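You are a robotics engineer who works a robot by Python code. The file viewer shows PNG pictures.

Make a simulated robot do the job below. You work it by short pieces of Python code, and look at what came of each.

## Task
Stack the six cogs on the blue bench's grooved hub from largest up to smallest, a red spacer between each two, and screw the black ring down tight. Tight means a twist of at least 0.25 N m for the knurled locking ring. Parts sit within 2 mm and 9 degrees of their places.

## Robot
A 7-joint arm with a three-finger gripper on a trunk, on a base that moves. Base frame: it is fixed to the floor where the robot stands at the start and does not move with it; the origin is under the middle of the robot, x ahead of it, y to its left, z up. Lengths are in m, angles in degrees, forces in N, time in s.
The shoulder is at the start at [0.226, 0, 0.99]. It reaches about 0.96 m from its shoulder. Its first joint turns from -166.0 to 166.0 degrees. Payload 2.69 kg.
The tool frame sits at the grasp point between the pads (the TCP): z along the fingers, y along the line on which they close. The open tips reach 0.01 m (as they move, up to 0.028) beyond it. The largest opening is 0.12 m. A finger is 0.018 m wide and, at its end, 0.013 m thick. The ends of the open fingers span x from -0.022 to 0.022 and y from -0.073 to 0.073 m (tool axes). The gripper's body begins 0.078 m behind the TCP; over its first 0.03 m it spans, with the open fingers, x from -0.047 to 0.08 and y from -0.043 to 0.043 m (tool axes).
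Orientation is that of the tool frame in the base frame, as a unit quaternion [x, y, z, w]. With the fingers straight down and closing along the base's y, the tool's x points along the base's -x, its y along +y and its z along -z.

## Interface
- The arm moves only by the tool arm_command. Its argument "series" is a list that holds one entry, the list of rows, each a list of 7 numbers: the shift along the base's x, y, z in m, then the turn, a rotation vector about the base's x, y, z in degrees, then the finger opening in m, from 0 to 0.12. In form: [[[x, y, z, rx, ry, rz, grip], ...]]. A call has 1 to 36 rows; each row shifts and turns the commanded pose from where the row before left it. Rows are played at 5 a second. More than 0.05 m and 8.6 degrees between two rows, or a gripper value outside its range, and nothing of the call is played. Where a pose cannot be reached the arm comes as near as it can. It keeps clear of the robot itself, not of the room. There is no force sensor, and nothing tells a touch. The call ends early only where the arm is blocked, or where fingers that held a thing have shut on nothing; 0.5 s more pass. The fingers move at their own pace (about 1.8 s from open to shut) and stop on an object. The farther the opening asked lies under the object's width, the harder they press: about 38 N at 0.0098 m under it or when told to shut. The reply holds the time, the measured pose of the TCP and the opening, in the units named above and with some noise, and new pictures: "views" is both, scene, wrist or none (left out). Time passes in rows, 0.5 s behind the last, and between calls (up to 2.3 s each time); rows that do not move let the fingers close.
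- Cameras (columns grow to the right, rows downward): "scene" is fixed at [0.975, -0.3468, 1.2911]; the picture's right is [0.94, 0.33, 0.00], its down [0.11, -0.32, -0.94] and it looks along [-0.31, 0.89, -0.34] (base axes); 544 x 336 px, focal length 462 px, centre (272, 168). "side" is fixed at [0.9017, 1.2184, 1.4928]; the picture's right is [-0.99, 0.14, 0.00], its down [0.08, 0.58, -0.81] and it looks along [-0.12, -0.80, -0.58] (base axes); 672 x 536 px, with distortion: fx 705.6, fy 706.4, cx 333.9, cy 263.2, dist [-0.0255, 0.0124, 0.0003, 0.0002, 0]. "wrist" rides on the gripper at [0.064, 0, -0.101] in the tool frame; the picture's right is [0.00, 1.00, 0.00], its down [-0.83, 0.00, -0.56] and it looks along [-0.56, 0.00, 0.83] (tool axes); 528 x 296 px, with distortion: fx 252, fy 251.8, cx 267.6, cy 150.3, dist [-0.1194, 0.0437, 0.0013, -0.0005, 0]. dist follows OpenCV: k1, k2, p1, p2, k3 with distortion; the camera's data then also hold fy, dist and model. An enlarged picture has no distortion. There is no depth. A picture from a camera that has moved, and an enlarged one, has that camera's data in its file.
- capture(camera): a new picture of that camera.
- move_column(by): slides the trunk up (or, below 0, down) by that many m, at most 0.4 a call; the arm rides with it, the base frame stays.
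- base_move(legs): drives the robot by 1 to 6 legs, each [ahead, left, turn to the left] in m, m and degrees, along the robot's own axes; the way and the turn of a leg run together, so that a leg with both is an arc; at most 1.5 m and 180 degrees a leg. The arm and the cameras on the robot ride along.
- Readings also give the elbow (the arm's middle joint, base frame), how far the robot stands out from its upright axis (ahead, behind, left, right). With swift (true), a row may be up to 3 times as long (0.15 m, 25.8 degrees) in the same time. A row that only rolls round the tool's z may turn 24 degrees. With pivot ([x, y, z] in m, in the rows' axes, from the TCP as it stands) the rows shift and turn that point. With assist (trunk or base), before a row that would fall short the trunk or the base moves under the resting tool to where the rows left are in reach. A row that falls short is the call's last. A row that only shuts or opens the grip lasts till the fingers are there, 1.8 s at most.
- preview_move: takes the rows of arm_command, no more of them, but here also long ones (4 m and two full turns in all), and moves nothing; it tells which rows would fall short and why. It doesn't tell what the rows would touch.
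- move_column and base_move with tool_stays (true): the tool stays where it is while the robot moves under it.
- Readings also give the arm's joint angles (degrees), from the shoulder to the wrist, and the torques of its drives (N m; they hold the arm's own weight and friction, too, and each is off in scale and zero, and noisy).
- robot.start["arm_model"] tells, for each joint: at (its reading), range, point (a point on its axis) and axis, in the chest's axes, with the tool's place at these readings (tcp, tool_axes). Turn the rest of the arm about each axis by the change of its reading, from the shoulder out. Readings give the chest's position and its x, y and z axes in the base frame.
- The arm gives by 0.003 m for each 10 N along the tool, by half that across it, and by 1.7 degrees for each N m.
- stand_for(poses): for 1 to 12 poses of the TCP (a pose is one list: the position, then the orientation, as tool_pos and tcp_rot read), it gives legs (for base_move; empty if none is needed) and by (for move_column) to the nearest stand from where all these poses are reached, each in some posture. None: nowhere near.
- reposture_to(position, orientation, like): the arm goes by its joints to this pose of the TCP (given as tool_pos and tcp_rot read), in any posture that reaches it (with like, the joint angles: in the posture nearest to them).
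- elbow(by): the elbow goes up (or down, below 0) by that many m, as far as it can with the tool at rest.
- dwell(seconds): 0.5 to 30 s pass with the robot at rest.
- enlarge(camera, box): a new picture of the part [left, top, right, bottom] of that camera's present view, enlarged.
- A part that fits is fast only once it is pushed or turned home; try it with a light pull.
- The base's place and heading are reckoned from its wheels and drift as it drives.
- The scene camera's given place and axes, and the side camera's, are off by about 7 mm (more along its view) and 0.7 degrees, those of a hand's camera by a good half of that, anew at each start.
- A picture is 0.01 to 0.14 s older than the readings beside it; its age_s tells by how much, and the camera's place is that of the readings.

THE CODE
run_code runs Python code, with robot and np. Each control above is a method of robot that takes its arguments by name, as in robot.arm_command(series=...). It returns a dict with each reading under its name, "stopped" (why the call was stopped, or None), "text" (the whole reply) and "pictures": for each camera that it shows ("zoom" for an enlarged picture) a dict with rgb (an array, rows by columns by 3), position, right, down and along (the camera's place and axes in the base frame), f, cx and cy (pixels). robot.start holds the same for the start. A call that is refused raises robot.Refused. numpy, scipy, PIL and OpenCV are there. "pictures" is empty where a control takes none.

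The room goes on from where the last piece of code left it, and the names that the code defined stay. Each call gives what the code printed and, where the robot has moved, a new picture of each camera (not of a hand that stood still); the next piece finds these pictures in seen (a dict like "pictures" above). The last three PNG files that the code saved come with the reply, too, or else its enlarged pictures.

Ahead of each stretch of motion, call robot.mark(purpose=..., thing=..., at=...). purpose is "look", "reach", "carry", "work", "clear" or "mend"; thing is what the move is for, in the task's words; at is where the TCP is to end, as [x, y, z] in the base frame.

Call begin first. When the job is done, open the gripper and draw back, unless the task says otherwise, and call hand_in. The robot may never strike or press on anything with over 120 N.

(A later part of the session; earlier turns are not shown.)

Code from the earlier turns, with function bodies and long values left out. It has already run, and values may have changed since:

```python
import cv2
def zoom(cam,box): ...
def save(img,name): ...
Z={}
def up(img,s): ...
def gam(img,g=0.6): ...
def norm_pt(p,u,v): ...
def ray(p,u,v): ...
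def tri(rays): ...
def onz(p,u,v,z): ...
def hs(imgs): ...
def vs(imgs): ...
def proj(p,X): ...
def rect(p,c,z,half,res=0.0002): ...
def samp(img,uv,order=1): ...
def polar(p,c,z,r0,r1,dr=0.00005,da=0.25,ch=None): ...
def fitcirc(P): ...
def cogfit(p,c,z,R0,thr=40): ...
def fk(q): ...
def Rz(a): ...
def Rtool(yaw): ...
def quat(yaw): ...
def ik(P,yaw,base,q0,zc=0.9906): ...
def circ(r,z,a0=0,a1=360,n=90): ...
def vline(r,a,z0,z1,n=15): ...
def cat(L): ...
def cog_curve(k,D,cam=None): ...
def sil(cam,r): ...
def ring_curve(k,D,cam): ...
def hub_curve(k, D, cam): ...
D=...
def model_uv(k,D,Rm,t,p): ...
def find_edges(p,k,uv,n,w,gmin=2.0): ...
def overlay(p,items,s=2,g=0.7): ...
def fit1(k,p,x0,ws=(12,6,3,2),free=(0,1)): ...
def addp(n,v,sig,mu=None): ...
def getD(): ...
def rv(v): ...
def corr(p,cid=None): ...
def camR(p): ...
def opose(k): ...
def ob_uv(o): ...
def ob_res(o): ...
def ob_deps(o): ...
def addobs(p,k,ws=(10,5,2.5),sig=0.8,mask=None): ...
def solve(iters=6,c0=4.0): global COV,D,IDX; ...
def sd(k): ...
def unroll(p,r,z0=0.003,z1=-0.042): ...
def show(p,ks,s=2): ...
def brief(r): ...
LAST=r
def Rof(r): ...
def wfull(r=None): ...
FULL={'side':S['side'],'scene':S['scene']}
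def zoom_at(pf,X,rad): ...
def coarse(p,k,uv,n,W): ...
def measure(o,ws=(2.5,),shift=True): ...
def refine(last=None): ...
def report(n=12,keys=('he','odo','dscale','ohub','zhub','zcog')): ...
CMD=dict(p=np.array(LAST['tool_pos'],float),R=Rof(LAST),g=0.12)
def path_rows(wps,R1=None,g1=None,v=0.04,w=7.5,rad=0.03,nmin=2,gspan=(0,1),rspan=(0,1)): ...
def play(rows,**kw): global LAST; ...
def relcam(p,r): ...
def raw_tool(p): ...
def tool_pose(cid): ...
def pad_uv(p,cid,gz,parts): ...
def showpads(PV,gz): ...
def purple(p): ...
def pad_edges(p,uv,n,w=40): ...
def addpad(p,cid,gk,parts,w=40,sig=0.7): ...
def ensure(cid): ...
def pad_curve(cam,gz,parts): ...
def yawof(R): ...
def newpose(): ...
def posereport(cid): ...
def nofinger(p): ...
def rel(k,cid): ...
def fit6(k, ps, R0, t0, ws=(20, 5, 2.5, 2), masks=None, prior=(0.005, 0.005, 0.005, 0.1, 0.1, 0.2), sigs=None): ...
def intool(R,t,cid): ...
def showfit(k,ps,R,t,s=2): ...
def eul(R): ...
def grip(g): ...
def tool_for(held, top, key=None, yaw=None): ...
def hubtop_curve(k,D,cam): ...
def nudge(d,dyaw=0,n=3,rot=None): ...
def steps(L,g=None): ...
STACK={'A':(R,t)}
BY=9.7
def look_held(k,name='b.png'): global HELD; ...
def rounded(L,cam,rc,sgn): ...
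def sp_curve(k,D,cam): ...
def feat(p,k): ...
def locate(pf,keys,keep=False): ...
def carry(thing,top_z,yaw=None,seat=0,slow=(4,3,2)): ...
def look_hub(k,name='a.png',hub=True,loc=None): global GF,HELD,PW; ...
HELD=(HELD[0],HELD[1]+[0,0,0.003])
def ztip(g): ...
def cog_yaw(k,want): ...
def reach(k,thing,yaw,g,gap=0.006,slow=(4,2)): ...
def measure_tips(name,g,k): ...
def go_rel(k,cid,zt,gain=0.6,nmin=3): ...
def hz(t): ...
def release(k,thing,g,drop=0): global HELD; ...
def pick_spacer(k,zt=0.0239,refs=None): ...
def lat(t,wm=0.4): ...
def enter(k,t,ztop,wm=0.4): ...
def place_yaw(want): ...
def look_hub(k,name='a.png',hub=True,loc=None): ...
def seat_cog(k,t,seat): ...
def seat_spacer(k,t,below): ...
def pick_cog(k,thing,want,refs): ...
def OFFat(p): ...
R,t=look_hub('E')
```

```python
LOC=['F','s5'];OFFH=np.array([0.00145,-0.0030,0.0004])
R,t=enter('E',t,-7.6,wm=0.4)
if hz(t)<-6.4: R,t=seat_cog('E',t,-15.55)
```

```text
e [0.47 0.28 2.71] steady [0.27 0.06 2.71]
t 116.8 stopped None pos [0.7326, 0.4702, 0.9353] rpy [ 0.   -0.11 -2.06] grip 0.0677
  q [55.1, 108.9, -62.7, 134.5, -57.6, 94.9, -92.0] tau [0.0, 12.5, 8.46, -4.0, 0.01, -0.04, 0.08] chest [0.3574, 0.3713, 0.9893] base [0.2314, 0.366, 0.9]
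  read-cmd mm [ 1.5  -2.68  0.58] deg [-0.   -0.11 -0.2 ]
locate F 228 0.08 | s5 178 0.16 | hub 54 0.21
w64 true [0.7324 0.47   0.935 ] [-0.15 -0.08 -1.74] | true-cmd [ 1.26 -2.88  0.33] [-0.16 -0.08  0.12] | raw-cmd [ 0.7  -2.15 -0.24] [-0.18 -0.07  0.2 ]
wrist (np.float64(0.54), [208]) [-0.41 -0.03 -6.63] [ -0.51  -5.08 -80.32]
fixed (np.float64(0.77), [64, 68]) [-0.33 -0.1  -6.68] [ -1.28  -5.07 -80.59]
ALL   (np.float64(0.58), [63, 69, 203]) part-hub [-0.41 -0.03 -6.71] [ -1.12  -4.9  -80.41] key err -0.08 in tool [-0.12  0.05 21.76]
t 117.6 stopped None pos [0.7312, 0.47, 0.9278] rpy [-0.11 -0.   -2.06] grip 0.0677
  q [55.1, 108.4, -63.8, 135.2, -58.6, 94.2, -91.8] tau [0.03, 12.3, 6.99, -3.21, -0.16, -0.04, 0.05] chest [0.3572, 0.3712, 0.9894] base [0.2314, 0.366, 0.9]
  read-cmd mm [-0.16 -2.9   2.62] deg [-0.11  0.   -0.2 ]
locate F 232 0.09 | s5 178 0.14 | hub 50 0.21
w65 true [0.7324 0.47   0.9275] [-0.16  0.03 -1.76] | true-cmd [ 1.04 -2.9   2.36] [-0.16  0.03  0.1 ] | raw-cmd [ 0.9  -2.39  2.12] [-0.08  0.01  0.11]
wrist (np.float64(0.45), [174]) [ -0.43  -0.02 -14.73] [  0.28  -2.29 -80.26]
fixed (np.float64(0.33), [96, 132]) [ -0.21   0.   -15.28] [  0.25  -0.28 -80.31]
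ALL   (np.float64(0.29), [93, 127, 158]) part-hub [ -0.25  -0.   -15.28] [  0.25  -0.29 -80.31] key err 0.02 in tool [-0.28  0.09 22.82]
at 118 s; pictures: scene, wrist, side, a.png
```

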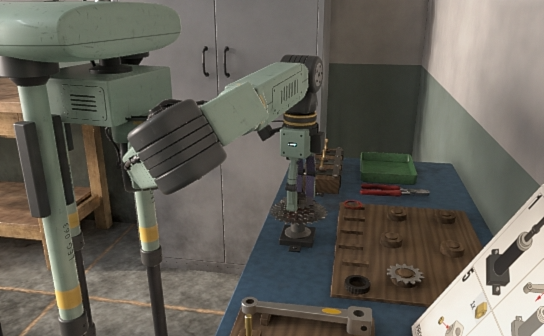

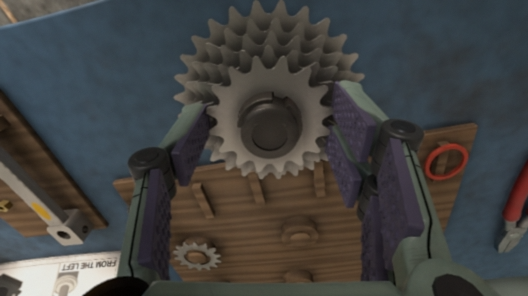

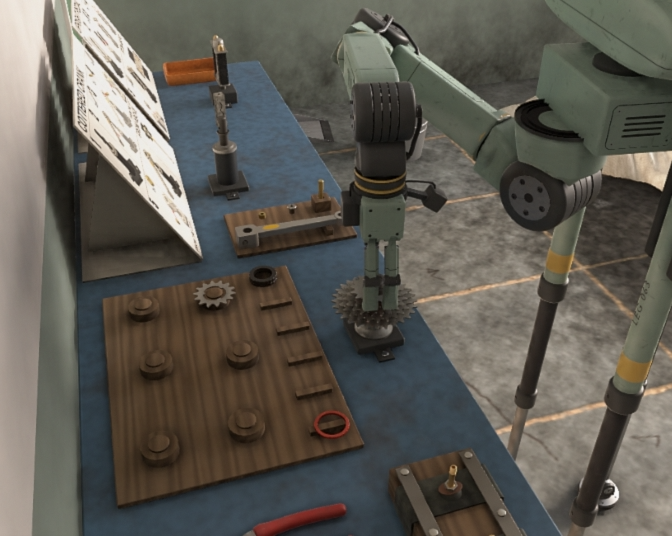

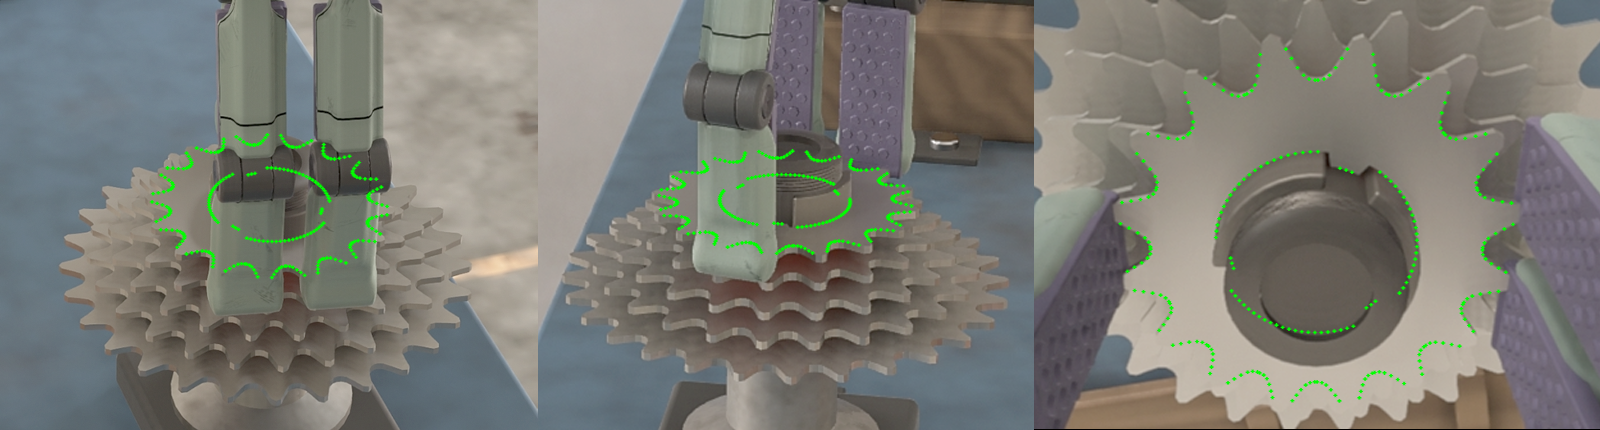

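```python
R,t=release('E','16-tooth cog',0.078)
assert abs(hz(t)+15.55)<0.4 and abs(eul(R)[:2]).max()<1
pick_spacer('s5',zt=0.0243,refs=['s5'])
assert LAST['gripper_width']>0.04 and 0.022<HELD[1][2]<0.0257
LOC=['ring']
carry('red spacer',0.0,yaw=BY,seat=-0.011)
R,t=look_hub('s5')
```

```text
t 118.7 stopped None pos [0.7313, 0.4718, 0.9257] rpy [-0.11 -0.   -2.06] grip 0.0775
  q [55.1, 108.3, -64.0, 135.4, -58.9, 94.1, -91.8] tau [0.14, 12.99, 8.62, -3.99, 0.02, 0.12, 0.1] chest [0.3573, 0.3713, 0.9893] base [0.2313, 0.366, 0.9]
  read-cmd mm [-0.06 -1.1   0.52] deg [-0.11  0.   -0.2 ]
locate F 228 0.09 | s5 138 0.11 | hub 50 0.24
w66 true [0.7324 0.47   0.9247] [-0.16 -0.02 -1.77] | true-cmd [ 1.01 -2.92 -0.51] [-0.16 -0.01  0.09] | raw-cmd [ 0.29 -2.83 -0.52] [-0.09 -0.05  0.09]
wrist (np.float64(0.48), [178]) [ -0.41   0.01 -15.25] [  0.2   -3.26 -80.12]
fixed (np.float64(0.69), [82, 113]) [  0.08  -0.19 -16.06] [  0.65  -2.48 -79.72]
ALL   (np.float64(0.63), [80, 104, 175]) part-hub [ -0.07  -0.05 -16.  ] [  0.75  -2.67 -79.93] key err 0.40 in tool [-0.48  0.06 20.67]
Traceback (most recent call last):
  File "code63", line 2, in <module>
    assert abs(hz(t)+15.55)<0.4 and abs(eul(R)[:2]).max()<1
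           ^^^^^^^^^^^^^^^^^^^^^^^^^^^^^^^^^^^^^^^^^^^^^^^^
AssertionError
at 119 s; pictures: scene, wrist, side, b.png
```

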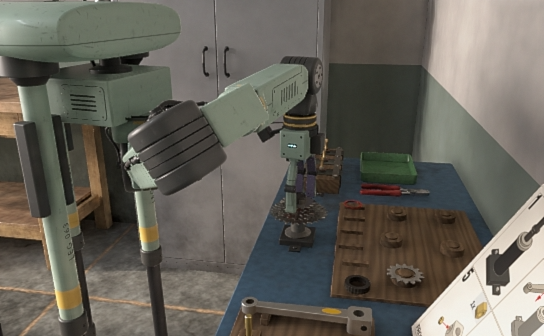

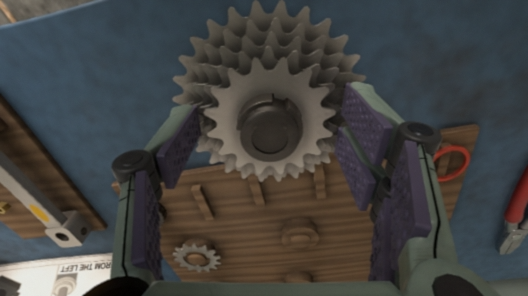

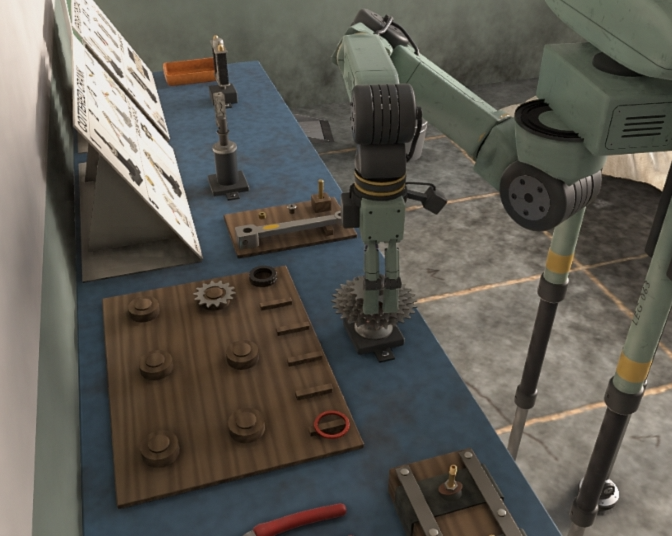

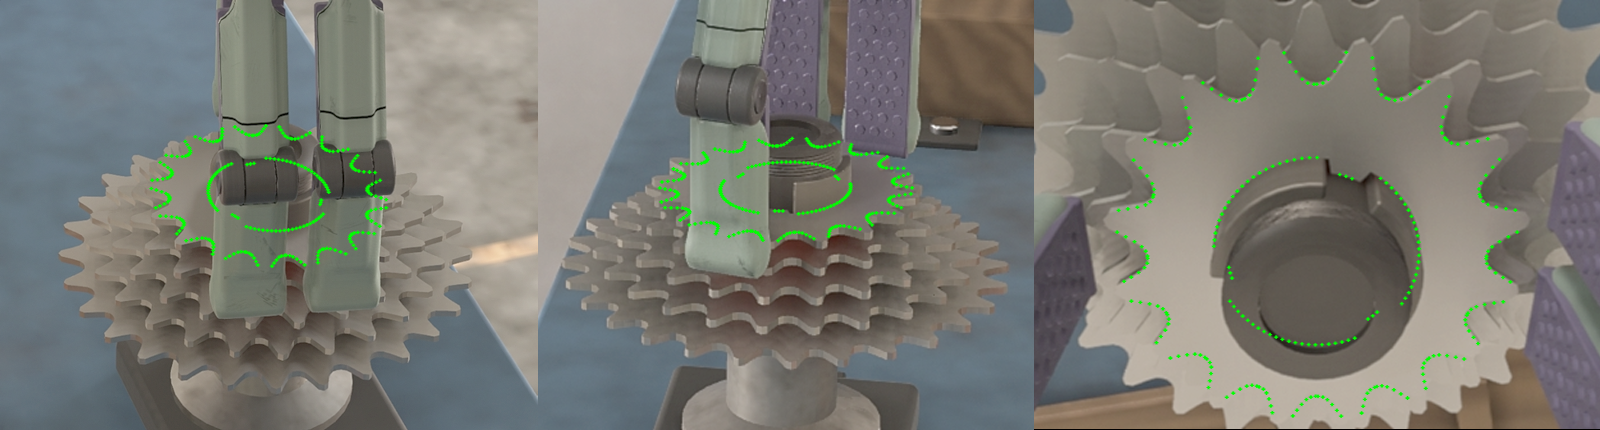

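```python
ps=list(GF.values());h=opose('hub')[1]
R,t=fit6('E',ps,Rz(-80.3),h+[-0.0002,0,-0.01555],ws=(3,2,1.5),masks=[nofinger(p) for p in ps]);print(fit6.info,(t-h)*1000,eul(R));STACK['E']=(R,t)
save(hs([showfit('E',[ps[0]],R,t,1.5)[0],showfit('E',[ps[1]],R,t,2)[0][:,200:-200]]),'b.png')
```

```text
(np.float64(0.23), [95, 128], array([0.04, 0.05, 0.03, 0.08, 0.08, 0.09])) [ -0.2729  -0.0142 -15.7504] [  0.05  -0.03 -80.16]
at 119 s; pictures: b.png
```

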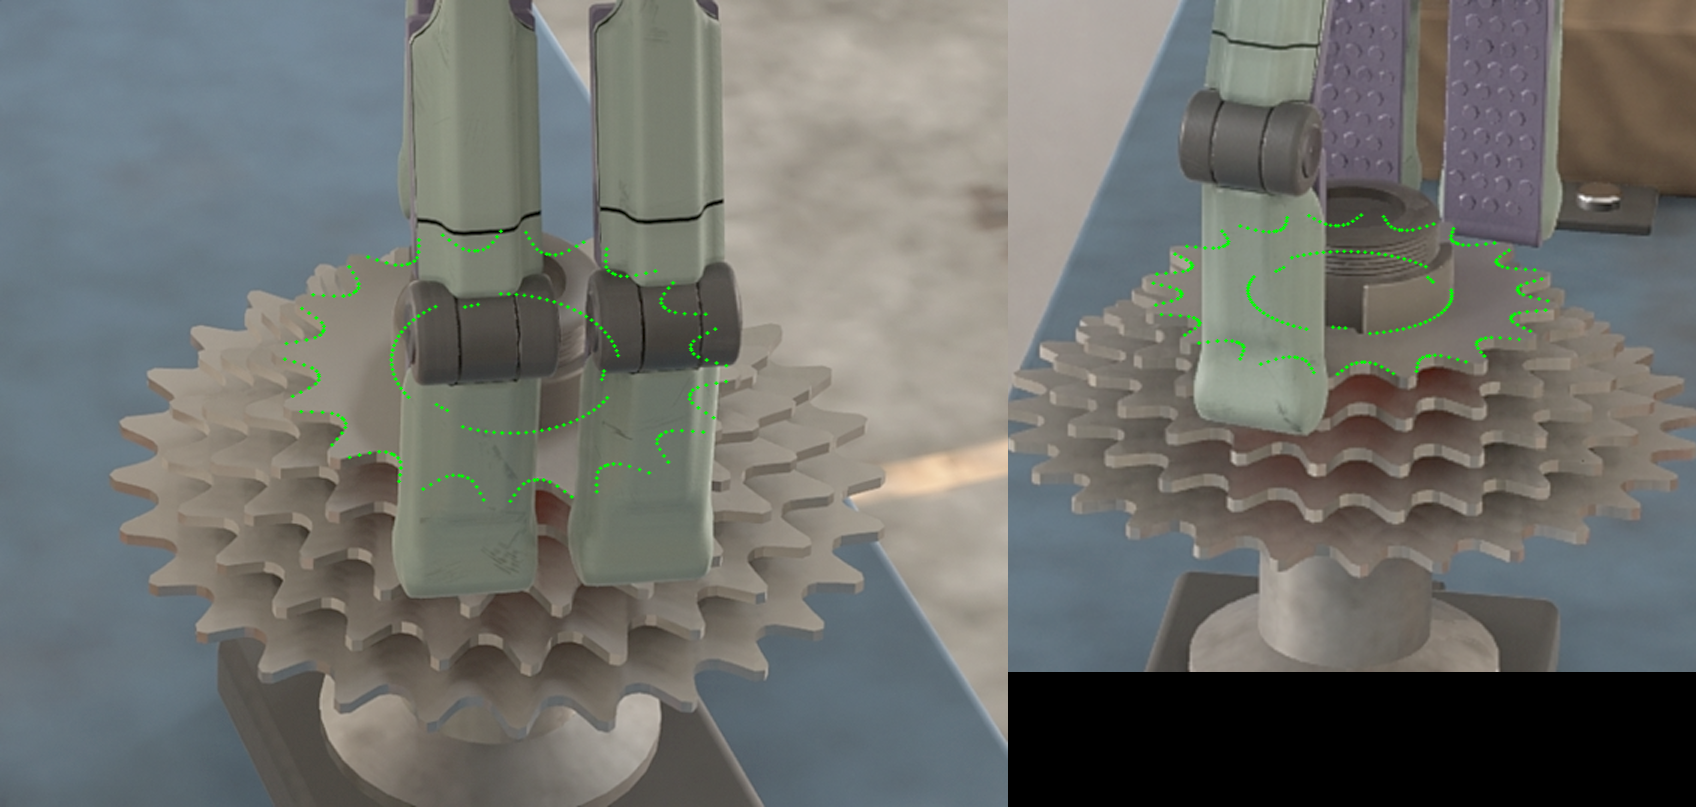

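```python
pick_spacer('s5',zt=0.0243,refs=['s5'])
assert LAST['gripper_width']>0.04 and 0.022<HELD[1][2]<0.0257
LOC=['ring']
carry('red spacer',0.0,yaw=BY,seat=-0.011)
R,t=look_hub('s5')
```

```text
t 121.4 stopped None pos [0.8157, 0.6444, 0.8727] rpy [ 0.23 -0.02  9.52] grip 0.0484
  q [21.3, 105.9, -82.8, 111.2, -72.6, 90.7, -97.9] tau [1.05, 17.43, 11.02, -1.81, -0.14, -0.05, 0.09] chest [0.3574, 0.3713, 0.9891] base [0.2313, 0.366, 0.9]
  read-cmd mm [ 0.66 -2.19  0.21] deg [ 0.23  0.02 -0.18]
elbow [0.7936, 0.2844, 1.0921]
locate s5 177 0.21 | s5 178 0.20
w67 true [0.8152 0.6431 0.8728] [ 0.09 -0.02  9.77] | true-cmd [ 0.14 -3.53  0.36] [ 0.09 -0.01  0.07] | raw-cmd [ 1.27 -3.71 -0.16] [ 0.07 -0.02  0.07]
rel [-1.1943  0.1718 34.7116]
d [  0.7561  -0.1765 -10.0286]
t 122.5 stopped None pos [0.8162, 0.6448, 0.8631] rpy [ 0.23 -0.02  9.52] grip 0.0484
  q [21.2, 105.2, -83.8, 111.4, -73.6, 90.0, -97.8] tau [0.43, 18.15, 10.69, -1.87, -0.06, -0.04, -0.04] chest [0.3573, 0.3713, 0.9891] base [0.2314, 0.366, 0.9]
  read-cmd mm [ 0.41 -1.61  0.64] deg [ 0.23  0.02 -0.18]
t 123.2 stopped None pos [0.8162, 0.6448, 0.8631] rpy [ 0.23 -0.02  9.52] grip 0.0411
  q [21.2, 105.2, -83.8, 111.4, -73.6, 89.9, -97.8] tau [0.03, 17.96, 11.1, -2.48, -0.09, 0.09, 0.03] chest [0.3573, 0.3713, 0.9891] base [0.2313, 0.366, 0.9]
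  read-cmd mm [ 0.41 -1.61  0.64] deg [ 0.23  0.02 -0.18]
locate s5 166 0.17
w68 true [0.8168 0.6429 0.8623] [ 0.19 -0.08  9.79] | true-cmd [ 1.01 -3.46 -0.2 ] [ 0.21 -0.05  0.09] | raw-cmd [ 1.4  -3.1  -0.01] [ 0.19 -0.01  0.09]
(np.float64(0.18), [165], array([0.07, 0.03, 0.18, 0.19, 0.22, 0.01])) in tool [ 0.44  0.53 24.05] [-0.24  0.19 -9.79] moved [-0.03 -0.    0.08]
tip under top 3.9396711076239708
t 126.5 stopped None pos [0.7328, 0.4714, 0.942] rpy [ 0.23 -0.02  9.52] grip 0.0411
  q [52.3, 103.9, -60.1, 133.6, -58.9, 100.6, -100.8] tau [0.22, 13.18, 8.69, -3.73, -0.11, 0.02, 0.05] chest [0.3577, 0.3719, 0.9901] base [0.2314, 0.366, 0.9]
  read-cmd mm [ 0.81 -1.17 -1.64] deg [ 0.23  0.02 -0.18]
elbow [0.6971, 0.1194, 1.0933]
locate ring 90 0.06 | hub 55 0.11
w69 true [0.7334 0.4693 0.9435] [0.17 0.05 9.73] | true-cmd [ 1.36 -3.28 -0.11] [0.16 0.07 0.03] | raw-cmd [ 0.95 -2.9  -0.63] [0.18 0.02 0.06]
wrist (np.float64(0.29), [165]) [-0.11 -0.18 -0.51] [-0.02  0.1  -0.06]
fixed (np.float64(0.16), [51, 76]) [ 0.21 -0.19 -0.89] [ 0.22 -0.09 -0.06]
ALL   (np.float64(0.34), [49, 75, 168]) part-hub [ 0.1  -0.18 -0.97] [ 0.02 -0.21 -0.06]  in tool [ 0.22  0.53 24.51]
at 127 s; pictures: scene, wrist, side, c.png, a.png
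```

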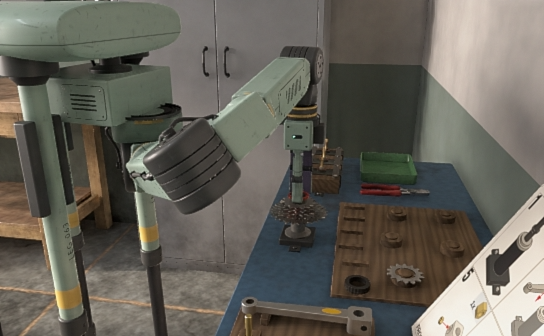

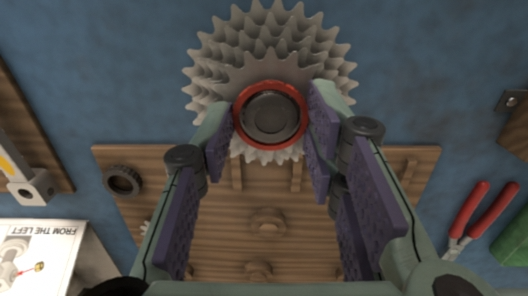

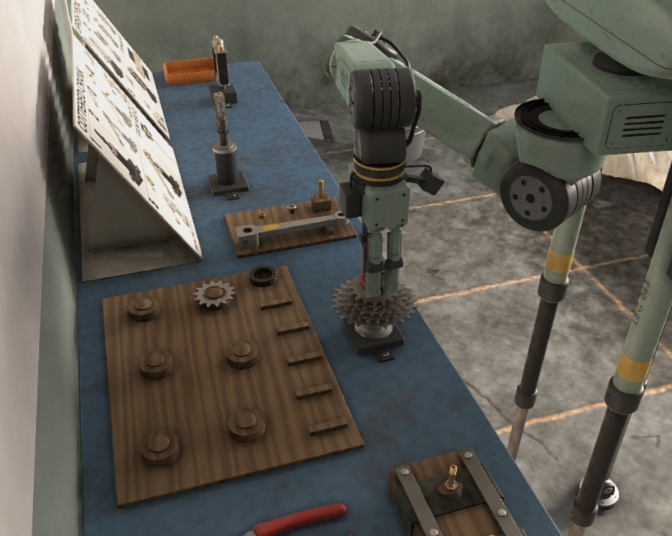

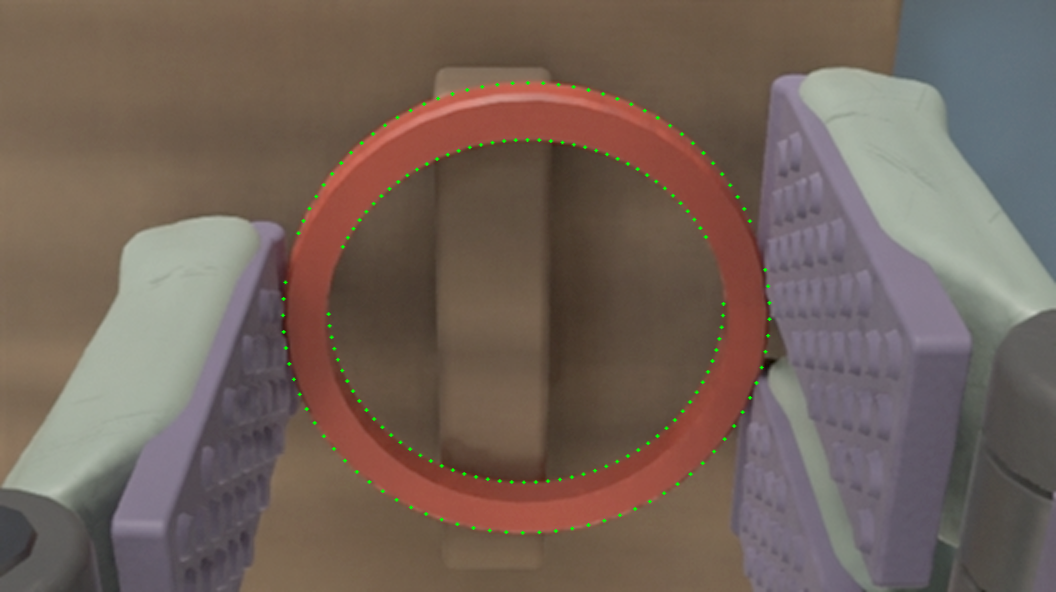

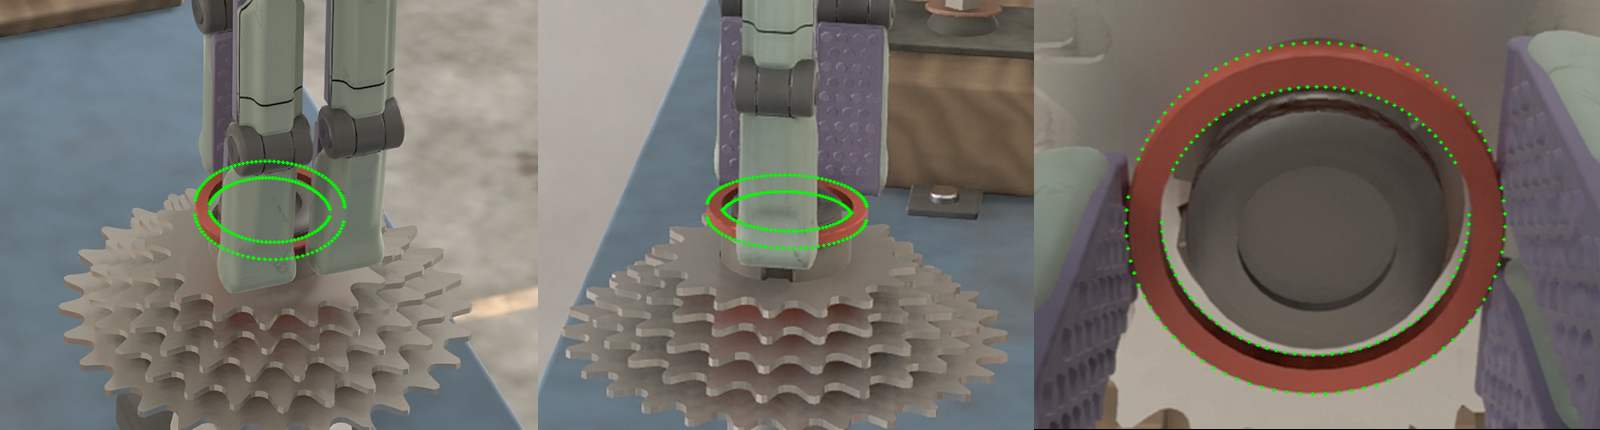

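```python
R,t=enter('s5',t,-5.6,wm=0.6)
assert hz(t)<-4.8 and abs(eul(R)[:2]).max()<1.5
seat_spacer('s5',t,-15.72)
pick_cog('F','smallest cog',-5,['ring'])
carry('smallest cog',0.003,yaw=place_yaw(35),seat=-0.0102)
R,t=look_hub('F')
```

```text
e [ 0.1  -0.18 -0.97] steady [ 0.19  0.1  -0.47]
t 127.5 stopped None pos [0.7321, 0.4705, 0.9391] rpy [ 0.23 -0.02  9.52] grip 0.0411
  q [52.3, 103.5, -60.6, 134.1, -59.4, 100.3, -100.7] tau [0.38, 13.33, 8.73, -3.67, -0.09, -0.01, 0.08] chest [0.3577, 0.3719, 0.9901] base [0.2313, 0.366, 0.9]
  read-cmd mm [ 0.24 -2.13  0.29] deg [ 0.23  0.02 -0.18]
locate ring 90 0.06 | hub 57 0.10
w70 true [0.7333 0.4693 0.9394] [0.13 0.1  9.79] | true-cmd [ 1.44 -3.31  0.61] [0.11 0.12 0.09] | raw-cmd [ 0.48 -2.14  0.21] [0.03 0.08 0.05]
wrist (np.float64(0.25), [135]) [-0.14 -0.17 -4.86] [-0.41  0.24  0.  ]
fixed (np.float64(0.2), [52, 69]) [ 0.14 -0.14 -5.02] [ 0.18 -0.14  0.  ]
ALL   (np.float64(0.32), [50, 73, 137]) part-hub [ 0.01 -0.16 -5.14] [-0.27 -0.07  0.  ]  in tool [ 0.24  0.53 24.56]
t 128.2 stopped None pos [0.7332, 0.4692, 0.9336] rpy [ 0.23 -0.02  9.52] grip 0.0411
  q [52.3, 103.2, -61.3, 134.4, -60.1, 100.0, -100.7] tau [-0.36, 14.43, 8.09, -3.96, -0.31, 0.02, 0.0] chest [0.3575, 0.3718, 0.9902] base [0.2313, 0.366, 0.9]
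  read-cmd mm [ 1.34 -3.52  0.63] deg [ 0.23  0.02 -0.18]
locate ring 90 0.06 | hub 57 0.10
w71 true [0.7333 0.4693 0.9345] [0.12 0.1  9.77] | true-cmd [ 1.49 -3.42  1.51] [0.1  0.12 0.07] | raw-cmd [ 0.71 -3.57  0.71] [0.07 0.12 0.04]
wrist (np.float64(0.16), [132]) [-0.08 -0.2  -9.86] [-0.07  0.15 -0.02]
fixed (np.float64(0.31), [47, 64]) [  0.14   0.03 -10.16] [-0.42 -0.36 -0.02]
ALL   (np.float64(0.26), [47, 68, 132]) part-hub [  0.03  -0.16 -10.14] [-0.36 -0.21 -0.02]  in tool [ 0.25  0.57 24.62]
t 128.7 stopped None pos [0.7339, 0.4706, 0.9329] rpy [ 0.23 -0.02  9.52] grip 0.0525
  q [52.3, 103.1, -61.4, 134.5, -60.1, 99.9, -100.6] tau [0.65, 14.01, 8.69, -3.4, 0.1, 0.08, 0.03] chest [0.3576, 0.3719, 0.9901] base [0.2314, 0.366, 0.9]
  read-cmd mm [ 2.04 -2.12 -0.07] deg [ 0.23  0.02 -0.18]
locate ring 90 0.07 | hub 53 0.08
w72 true [0.7336 0.4694 0.9331] [0.13 0.1  9.76] | true-cmd [ 1.78 -3.28  0.11] [0.11 0.12 0.06] | raw-cmd [ 0.87 -3.34  0.13] [0.1  0.02 0.12]
wrist (np.float64(0.16), [135]) [  0.22  -0.25 -12.23] [ 0.12 -0.26 -0.03]
fixed (np.float64(0.16), [53, 73]) [  0.33  -0.29 -12.42] [-0.01 -0.01 -0.03]
ALL   (np.float64(0.23), [51, 73, 133]) part-hub [  0.3   -0.25 -12.44] [ 0.08 -0.19 -0.03]  in tool [ 0.31  0.35 25.52]
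t 131.9 stopped None pos [0.9537, 0.3711, 0.8758] rpy [-0.12  0.11 -5.39] grip 0.0715
  q [52.4, 102.3, -82.3, 100.7, -76.5, 95.2, -124.2] tau [0.38, 19.15, 11.49, -0.99, -0.14, -0.07, 0.04] chest [0.3565, 0.3714, 0.9897] base [0.2314, 0.366, 0.9]
  read-cmd mm [-2.42 -2.91  1.  ] deg [-0.11  0.12  0.1 ]
elbow [0.7001, 0.1181, 1.07]
locate F 229 0.10
w73 true [0.9566 0.3713 0.875 ] [-0.15  0.04 -5.22] | true-cmd [ 0.43 -2.72  0.16] [-0.15  0.05  0.27] | raw-cmd [ 0.39 -3.21  1.79] [-0.13  0.02  0.33]
rel [-0.7233 -0.2343 32.32  ]
d [ 0.319  -0.5303 -8.988 ]
t 132.8 stopped None pos [0.9581, 0.3714, 0.8668] rpy [-0.23  0.1  -5.39] grip 0.0715
  q [52.3, 101.6, -83.1, 100.8, -77.3, 94.6, -124.2] tau [0.22, 19.91, 11.55, -1.37, -0.05, -0.02, 0.07] chest [0.3566, 0.3713, 0.9897] base [0.2314, 0.366, 0.9]
  read-cmd mm [ 1.66 -2.08  0.98] deg [-0.22  0.13  0.1 ]
t 133.8 stopped None pos [0.9581, 0.3714, 0.867] rpy [-0.12  0.11 -5.5 ] grip 0.0597
  q [52.3, 101.7, -83.1, 100.8, -77.3, 94.5, -124.2] tau [0.22, 19.38, 11.17, -1.79, 0.0, 0.08, 0.08] chest [0.3565, 0.3714, 0.9897] base [0.2314, 0.366, 0.9]
  read-cmd mm [ 1.66 -2.08  1.18] deg [-0.11  0.12 -0.01]
(np.float64(0.07), [215], array([0.06, 0.02, 0.12, 0.17, 0.17, 0.06])) in tool [ 0.92  0.56 23.65] [-0.05  0.01 -0.11] moved [-0.65 -0.19  0.86]
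tip under top 3.324648134421546
t 137.5 stopped None pos [0.7324, 0.4689, 0.9465] rpy [-0.11  0.04 39.52] grip 0.0597
  q [53.1, 106.0, -60.4, 133.2, -57.8, 99.2, -131.9] tau [0.07, 12.9, 8.48, -3.71, -0.1, -0.04, 0.09] chest [0.3566, 0.3714, 0.9917] base [0.2314, 0.366, 0.9]
  read-cmd mm [-0.14 -4.27  0.25] deg [-0.11 -0.04 -0.11]
elbow [0.6912, 0.1214, 1.1104]
locate ring 90 0.07 | hub 43 0.12
w75 true [0.734  0.4693 0.9469] [-0.    0.17 39.78] | true-cmd [ 1.44 -3.85  0.66] [-0.11  0.13  0.15] | raw-cmd [ 1.26 -2.73  1.43] [-0.18 -0.01  0.16]
wrist (np.float64(0.2), [175]) [ 0.12 -0.74  2.87] [-0.05 -0.14 39.64]
fixed (np.float64(0.16), [150, 123]) [ 0.03 -0.79  2.85] [-0.33 -0.03 39.59]
ALL   (np.float64(0.23), [150, 122, 174]) part-hub [ 0.08 -0.75  2.88] [-0.29 -0.08 39.6 ] key err -0.07 in tool [ 0.71  0.58 24.04]
at 138 s; pictures: scene, wrist, side, b.png, c.png, a.png
```

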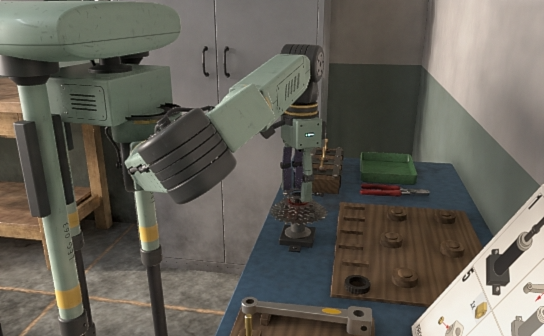

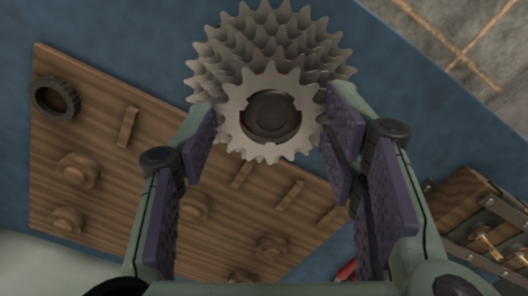

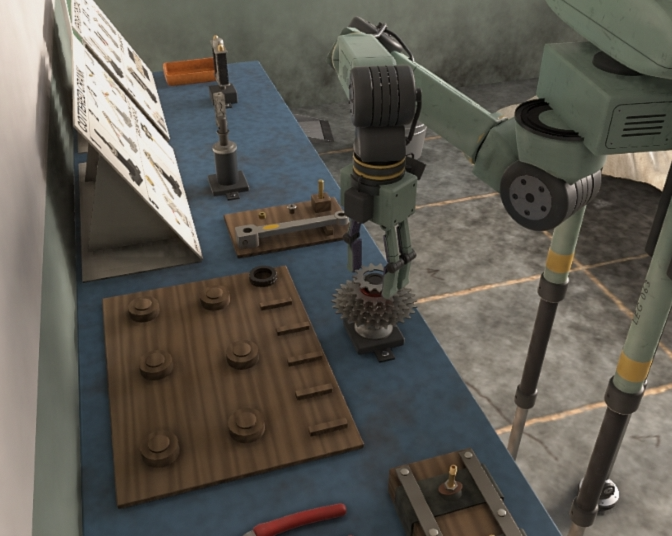

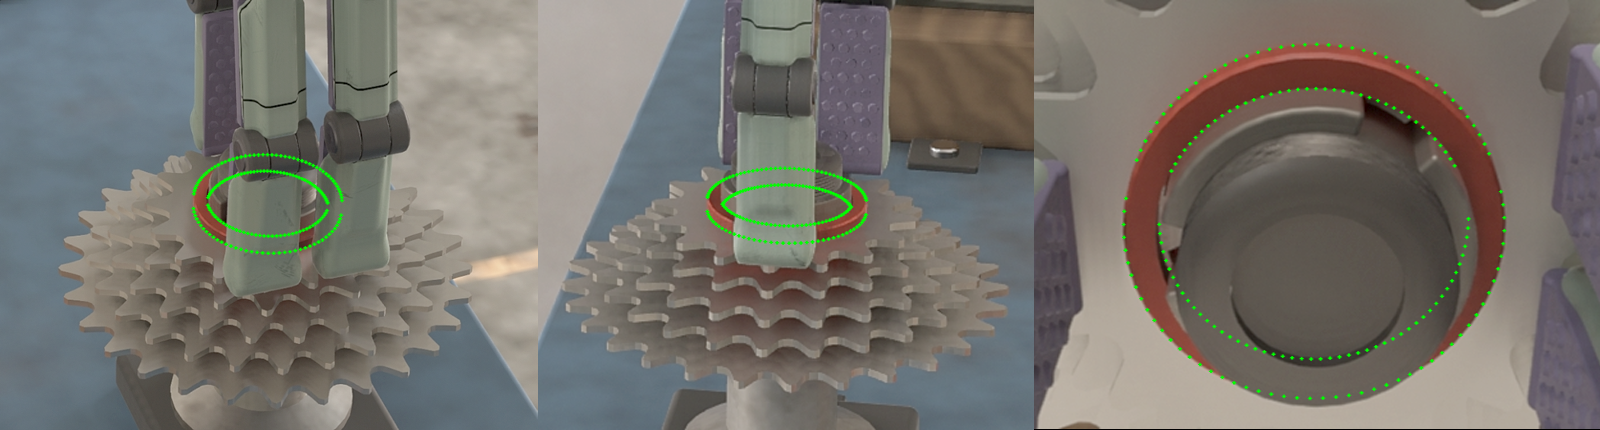

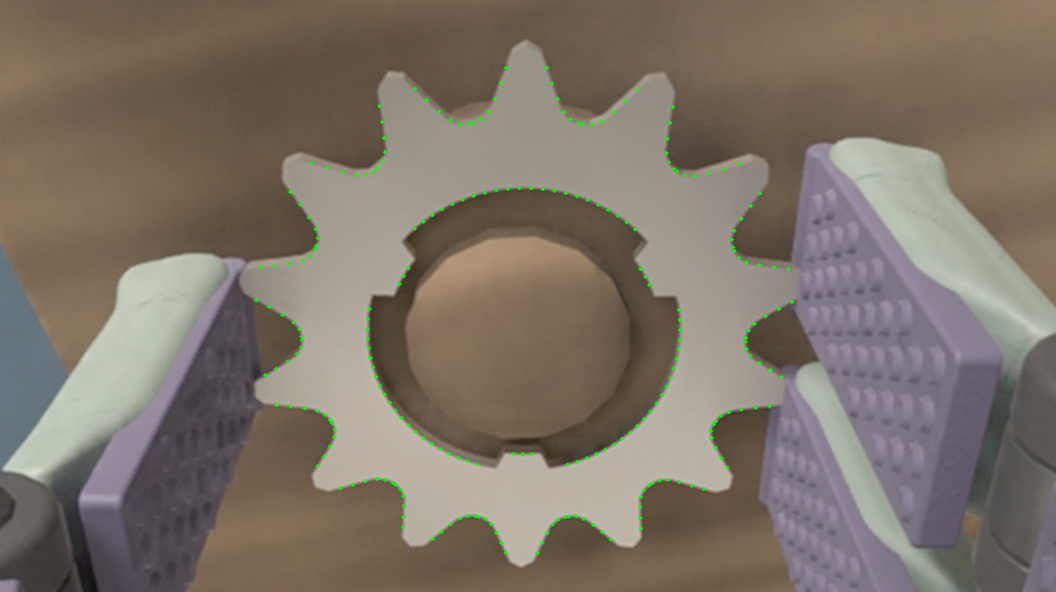

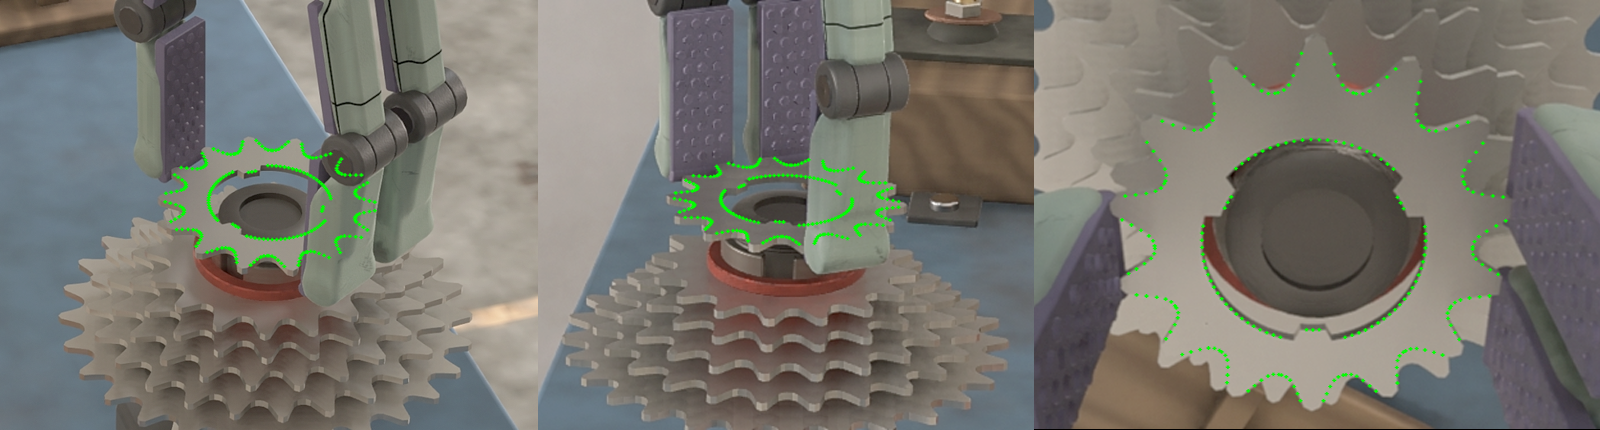

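```python
OFFH=np.array([0.0015,-0.0032,0.0004])
def look_fixed(k,R0,t0,name='a.png',ws=(5,3,2,1.5)):
    global GF
    GF={c:zoom_at(FULL[c],t0-[0,0,0.004],0.04) for c in FULL};ps=list(GF.values());h=opose('hub')[1]
    R,t=fit6(k,ps,R0,t0,ws=ws,masks=[nofinger(p) for p in ps]);print('fixed only',fit6.info[:2],((t-h)*1000).round(2),eul(R))
    save(hs([showfit(k,[ps[0]],R,t,1.2)[0],showfit(k,[ps[1]],R,t,1.9)[0][:,150:-150]]),name);return R,t
R,t=enter('F',t,-3.8,wm=0.7)
e=(t-opose('hub')[1])*1000
assert np.hypot(*e[:2])<0.6 and abs(eul(R)[:2]).max()<1.5
R,t=enter('F',t,-7.6,wm=0.6)
```

```text
e [ 0.08 -0.75  2.88] steady [ 0.14 -0.1   2.62]
t 138.8 stopped None pos [0.7324, 0.4722, 0.9395] rpy [-0.07  0.15 39.52] grip 0.0597
  q [53.3, 106.2, -61.4, 133.8, -58.3, 98.1, -132.0] tau [0.62, 12.84, 8.52, -3.83, -0.1, -0.04, 0.05] chest [0.3563, 0.3709, 0.9905] base [0.2313, 0.366, 0.9]
  read-cmd mm [-0.04 -1.53 -0.15] deg [-0.15  0.07 -0.11]
locate ring 90 0.09 | hub 47 0.14
w76 true [0.7336 0.4704 0.9399] [-0.06  0.14 39.77] | true-cmd [ 1.13 -3.35  0.23] [-0.14  0.07  0.14] | raw-cmd [ 0.57 -2.06 -0.85] [-0.17 -0.02  0.17]
wrist (np.float64(0.11), [154]) [-0.3   0.27 -4.14] [-0.06 -0.12 39.63]
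fixed (np.float64(0.15), [139, 120]) [-0.34  0.15 -3.74] [-0.32 -0.05 39.6 ]
ALL   (np.float64(0.2), [138, 121, 154]) part-hub [-0.39  0.15 -3.75] [-0.32 -0.04 39.59] key err -0.08 in tool [ 0.88  0.52 23.64]
   e [-0.39  0.15 -3.75] steady [-0.02  0.29 -3.58]
t 139.7 stopped None pos [0.733, 0.4717, 0.9345] rpy [-0.07  0.15 39.52] grip 0.0597
  q [53.3, 105.9, -62.0, 134.1, -58.9, 97.9, -132.0] tau [0.5, 13.4, 8.82, -3.96, -0.17, -0.1, 0.08] chest [0.3563, 0.3709, 0.9905] base [0.2313, 0.366, 0.9]
  read-cmd mm [ 0.32 -1.82 -1.23] deg [-0.15  0.07 -0.11]
locate ring 90 0.08 | hub 47 0.17
w77 true [0.7341 0.4704 0.9361] [-0.03  0.14 39.76] | true-cmd [ 1.44 -3.17  0.34] [-0.11  0.09  0.13] | raw-cmd [ 0.48 -2.04 -0.25] [-0.11  0.05  0.07]
wrist (np.float64(0.52), [174]) [ 0.07  0.13 -7.45] [ 1.44 -2.45 39.57]
fixed (np.float64(0.44), [114, 103]) [ 0.39  0.56 -7.53] [ 0.07 -0.69 39.35]
ALL   (np.float64(0.48), [97, 105, 159]) part-hub [ 0.14  0.14 -7.39] [ 0.5  -0.64 39.64] key err -0.03 in tool [ 0.88  0.54 23.47]
at 140 s; pictures: scene, wrist, side, a.png
```

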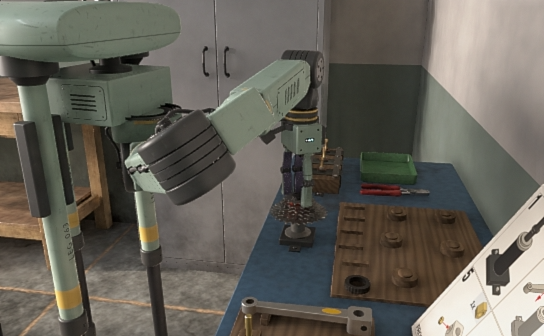

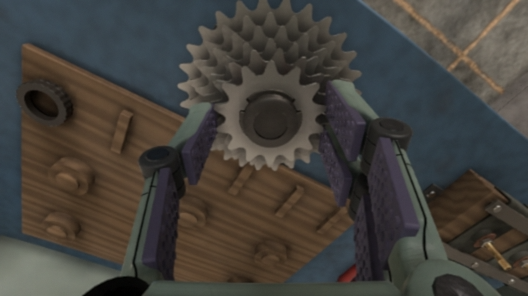

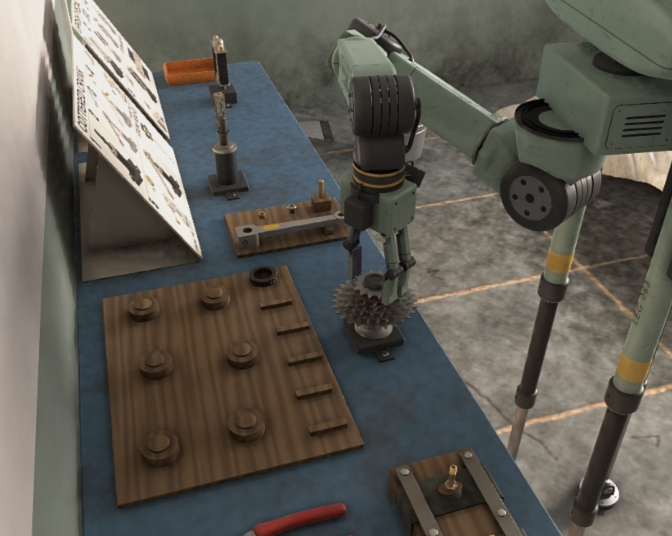

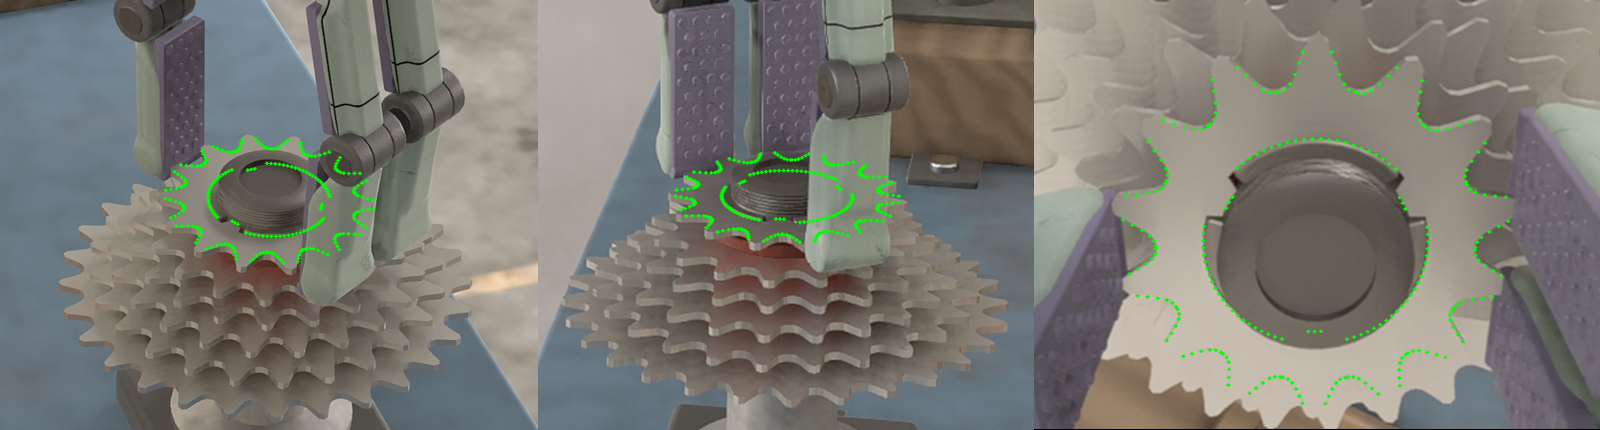

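```python
h=opose('hub')[1]
nudge([0,-0.05,-3.5],n=2)
R,t=look_fixed('F',Rz(39.6),h+[0,0,-0.0103],ws=(3,2,1.5))
assert hz(t)<-9.6
robot.mark(purpose='clear',thing='smallest cog',at=(CMD['p']+[0,0,0.04]).tolist())
grip(0.070)
R,t=look_fixed('F',Rz(39.6),h+[0,0,-0.0103],ws=(3,2,1.5));STACK['F']=(R,t)
def unroll2(p,t,r,z0,z1):
    q=corr(p);c=q['position']-t;az=np.arctan2(c[1],c[0]);aa=az+np.radians(np.arange(-80,80,0.25));zz=np.arange(z0,z1,-0.00005)
    Zz,Aa=np.meshgrid(zz,aa,indexing='ij');X=t+np.stack([r*np.cos(Aa),r*np.sin(Aa),Zz],-1)
    uv=proj(q,X.reshape(-1,3)).reshape(Zz.shape+(2,));im=gam(np.stack([samp(p['rgb'][...,i].astype(float),uv) for i in range(3)],-1),0.55).copy()
    for z in range(0,16,1):
        y=int((z0+z/1000)/0.00005);cv2.line(im,(300,y),(315,y),(255,255,0),1);cv2.putText(im,str(z),(318,y+4),0,0.35,(255,255,0))
    return im
tR=opose('ring')[1];print(tR,D['gi']*D['scale'],D['ht']*D['scale'])
save(hs([unroll2(Z['ring_side'],tR,0.0218,0.002,-0.016),unroll2(Z['ring_scene'],tR,0.0218,0.002,-0.016)]),'b.png')
```

```text
t 140.3 stopped None pos [0.7335, 0.4716, 0.9321] rpy [-0.11  0.04 39.52] grip 0.0597
  q [53.3, 105.7, -62.2, 134.3, -59.2, 97.7, -131.9] tau [0.69, 12.75, 7.9, -3.22, -0.17, -0.12, 0.05] chest [0.3562, 0.3708, 0.9906] base [0.2314, 0.366, 0.9]
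  read-cmd mm [ 0.82 -1.87 -0.13] deg [-0.11 -0.04 -0.11]
fixed only (np.float64(0.27), [119, 103]) [  0.21   0.12 -10.08] [-0.31 -0.02 39.55]
t 141.1 stopped None pos [0.7333, 0.4714, 0.933] rpy [ 0.04  0.11 39.52] grip 0.0701
  q [53.4, 105.6, -62.3, 134.4, -59.3, 97.6, -131.9] tau [0.16, 13.96, 8.64, -3.99, -0.03, 0.09, 0.04] chest [0.3563, 0.3709, 0.9905] base [0.2313, 0.366, 0.9]
  read-cmd mm [ 0.62 -2.07  0.77] deg [-0.04  0.11 -0.11]
fixed only (np.float64(0.26), [136, 123]) [  0.2    0.16 -10.45] [-0.01 -0.08 39.55]
[0.8826 0.3245 0.8376] 0.01499093603103299 0.014635618195692321
at 141 s; pictures: scene, wrist, side, a.png, b.png
```

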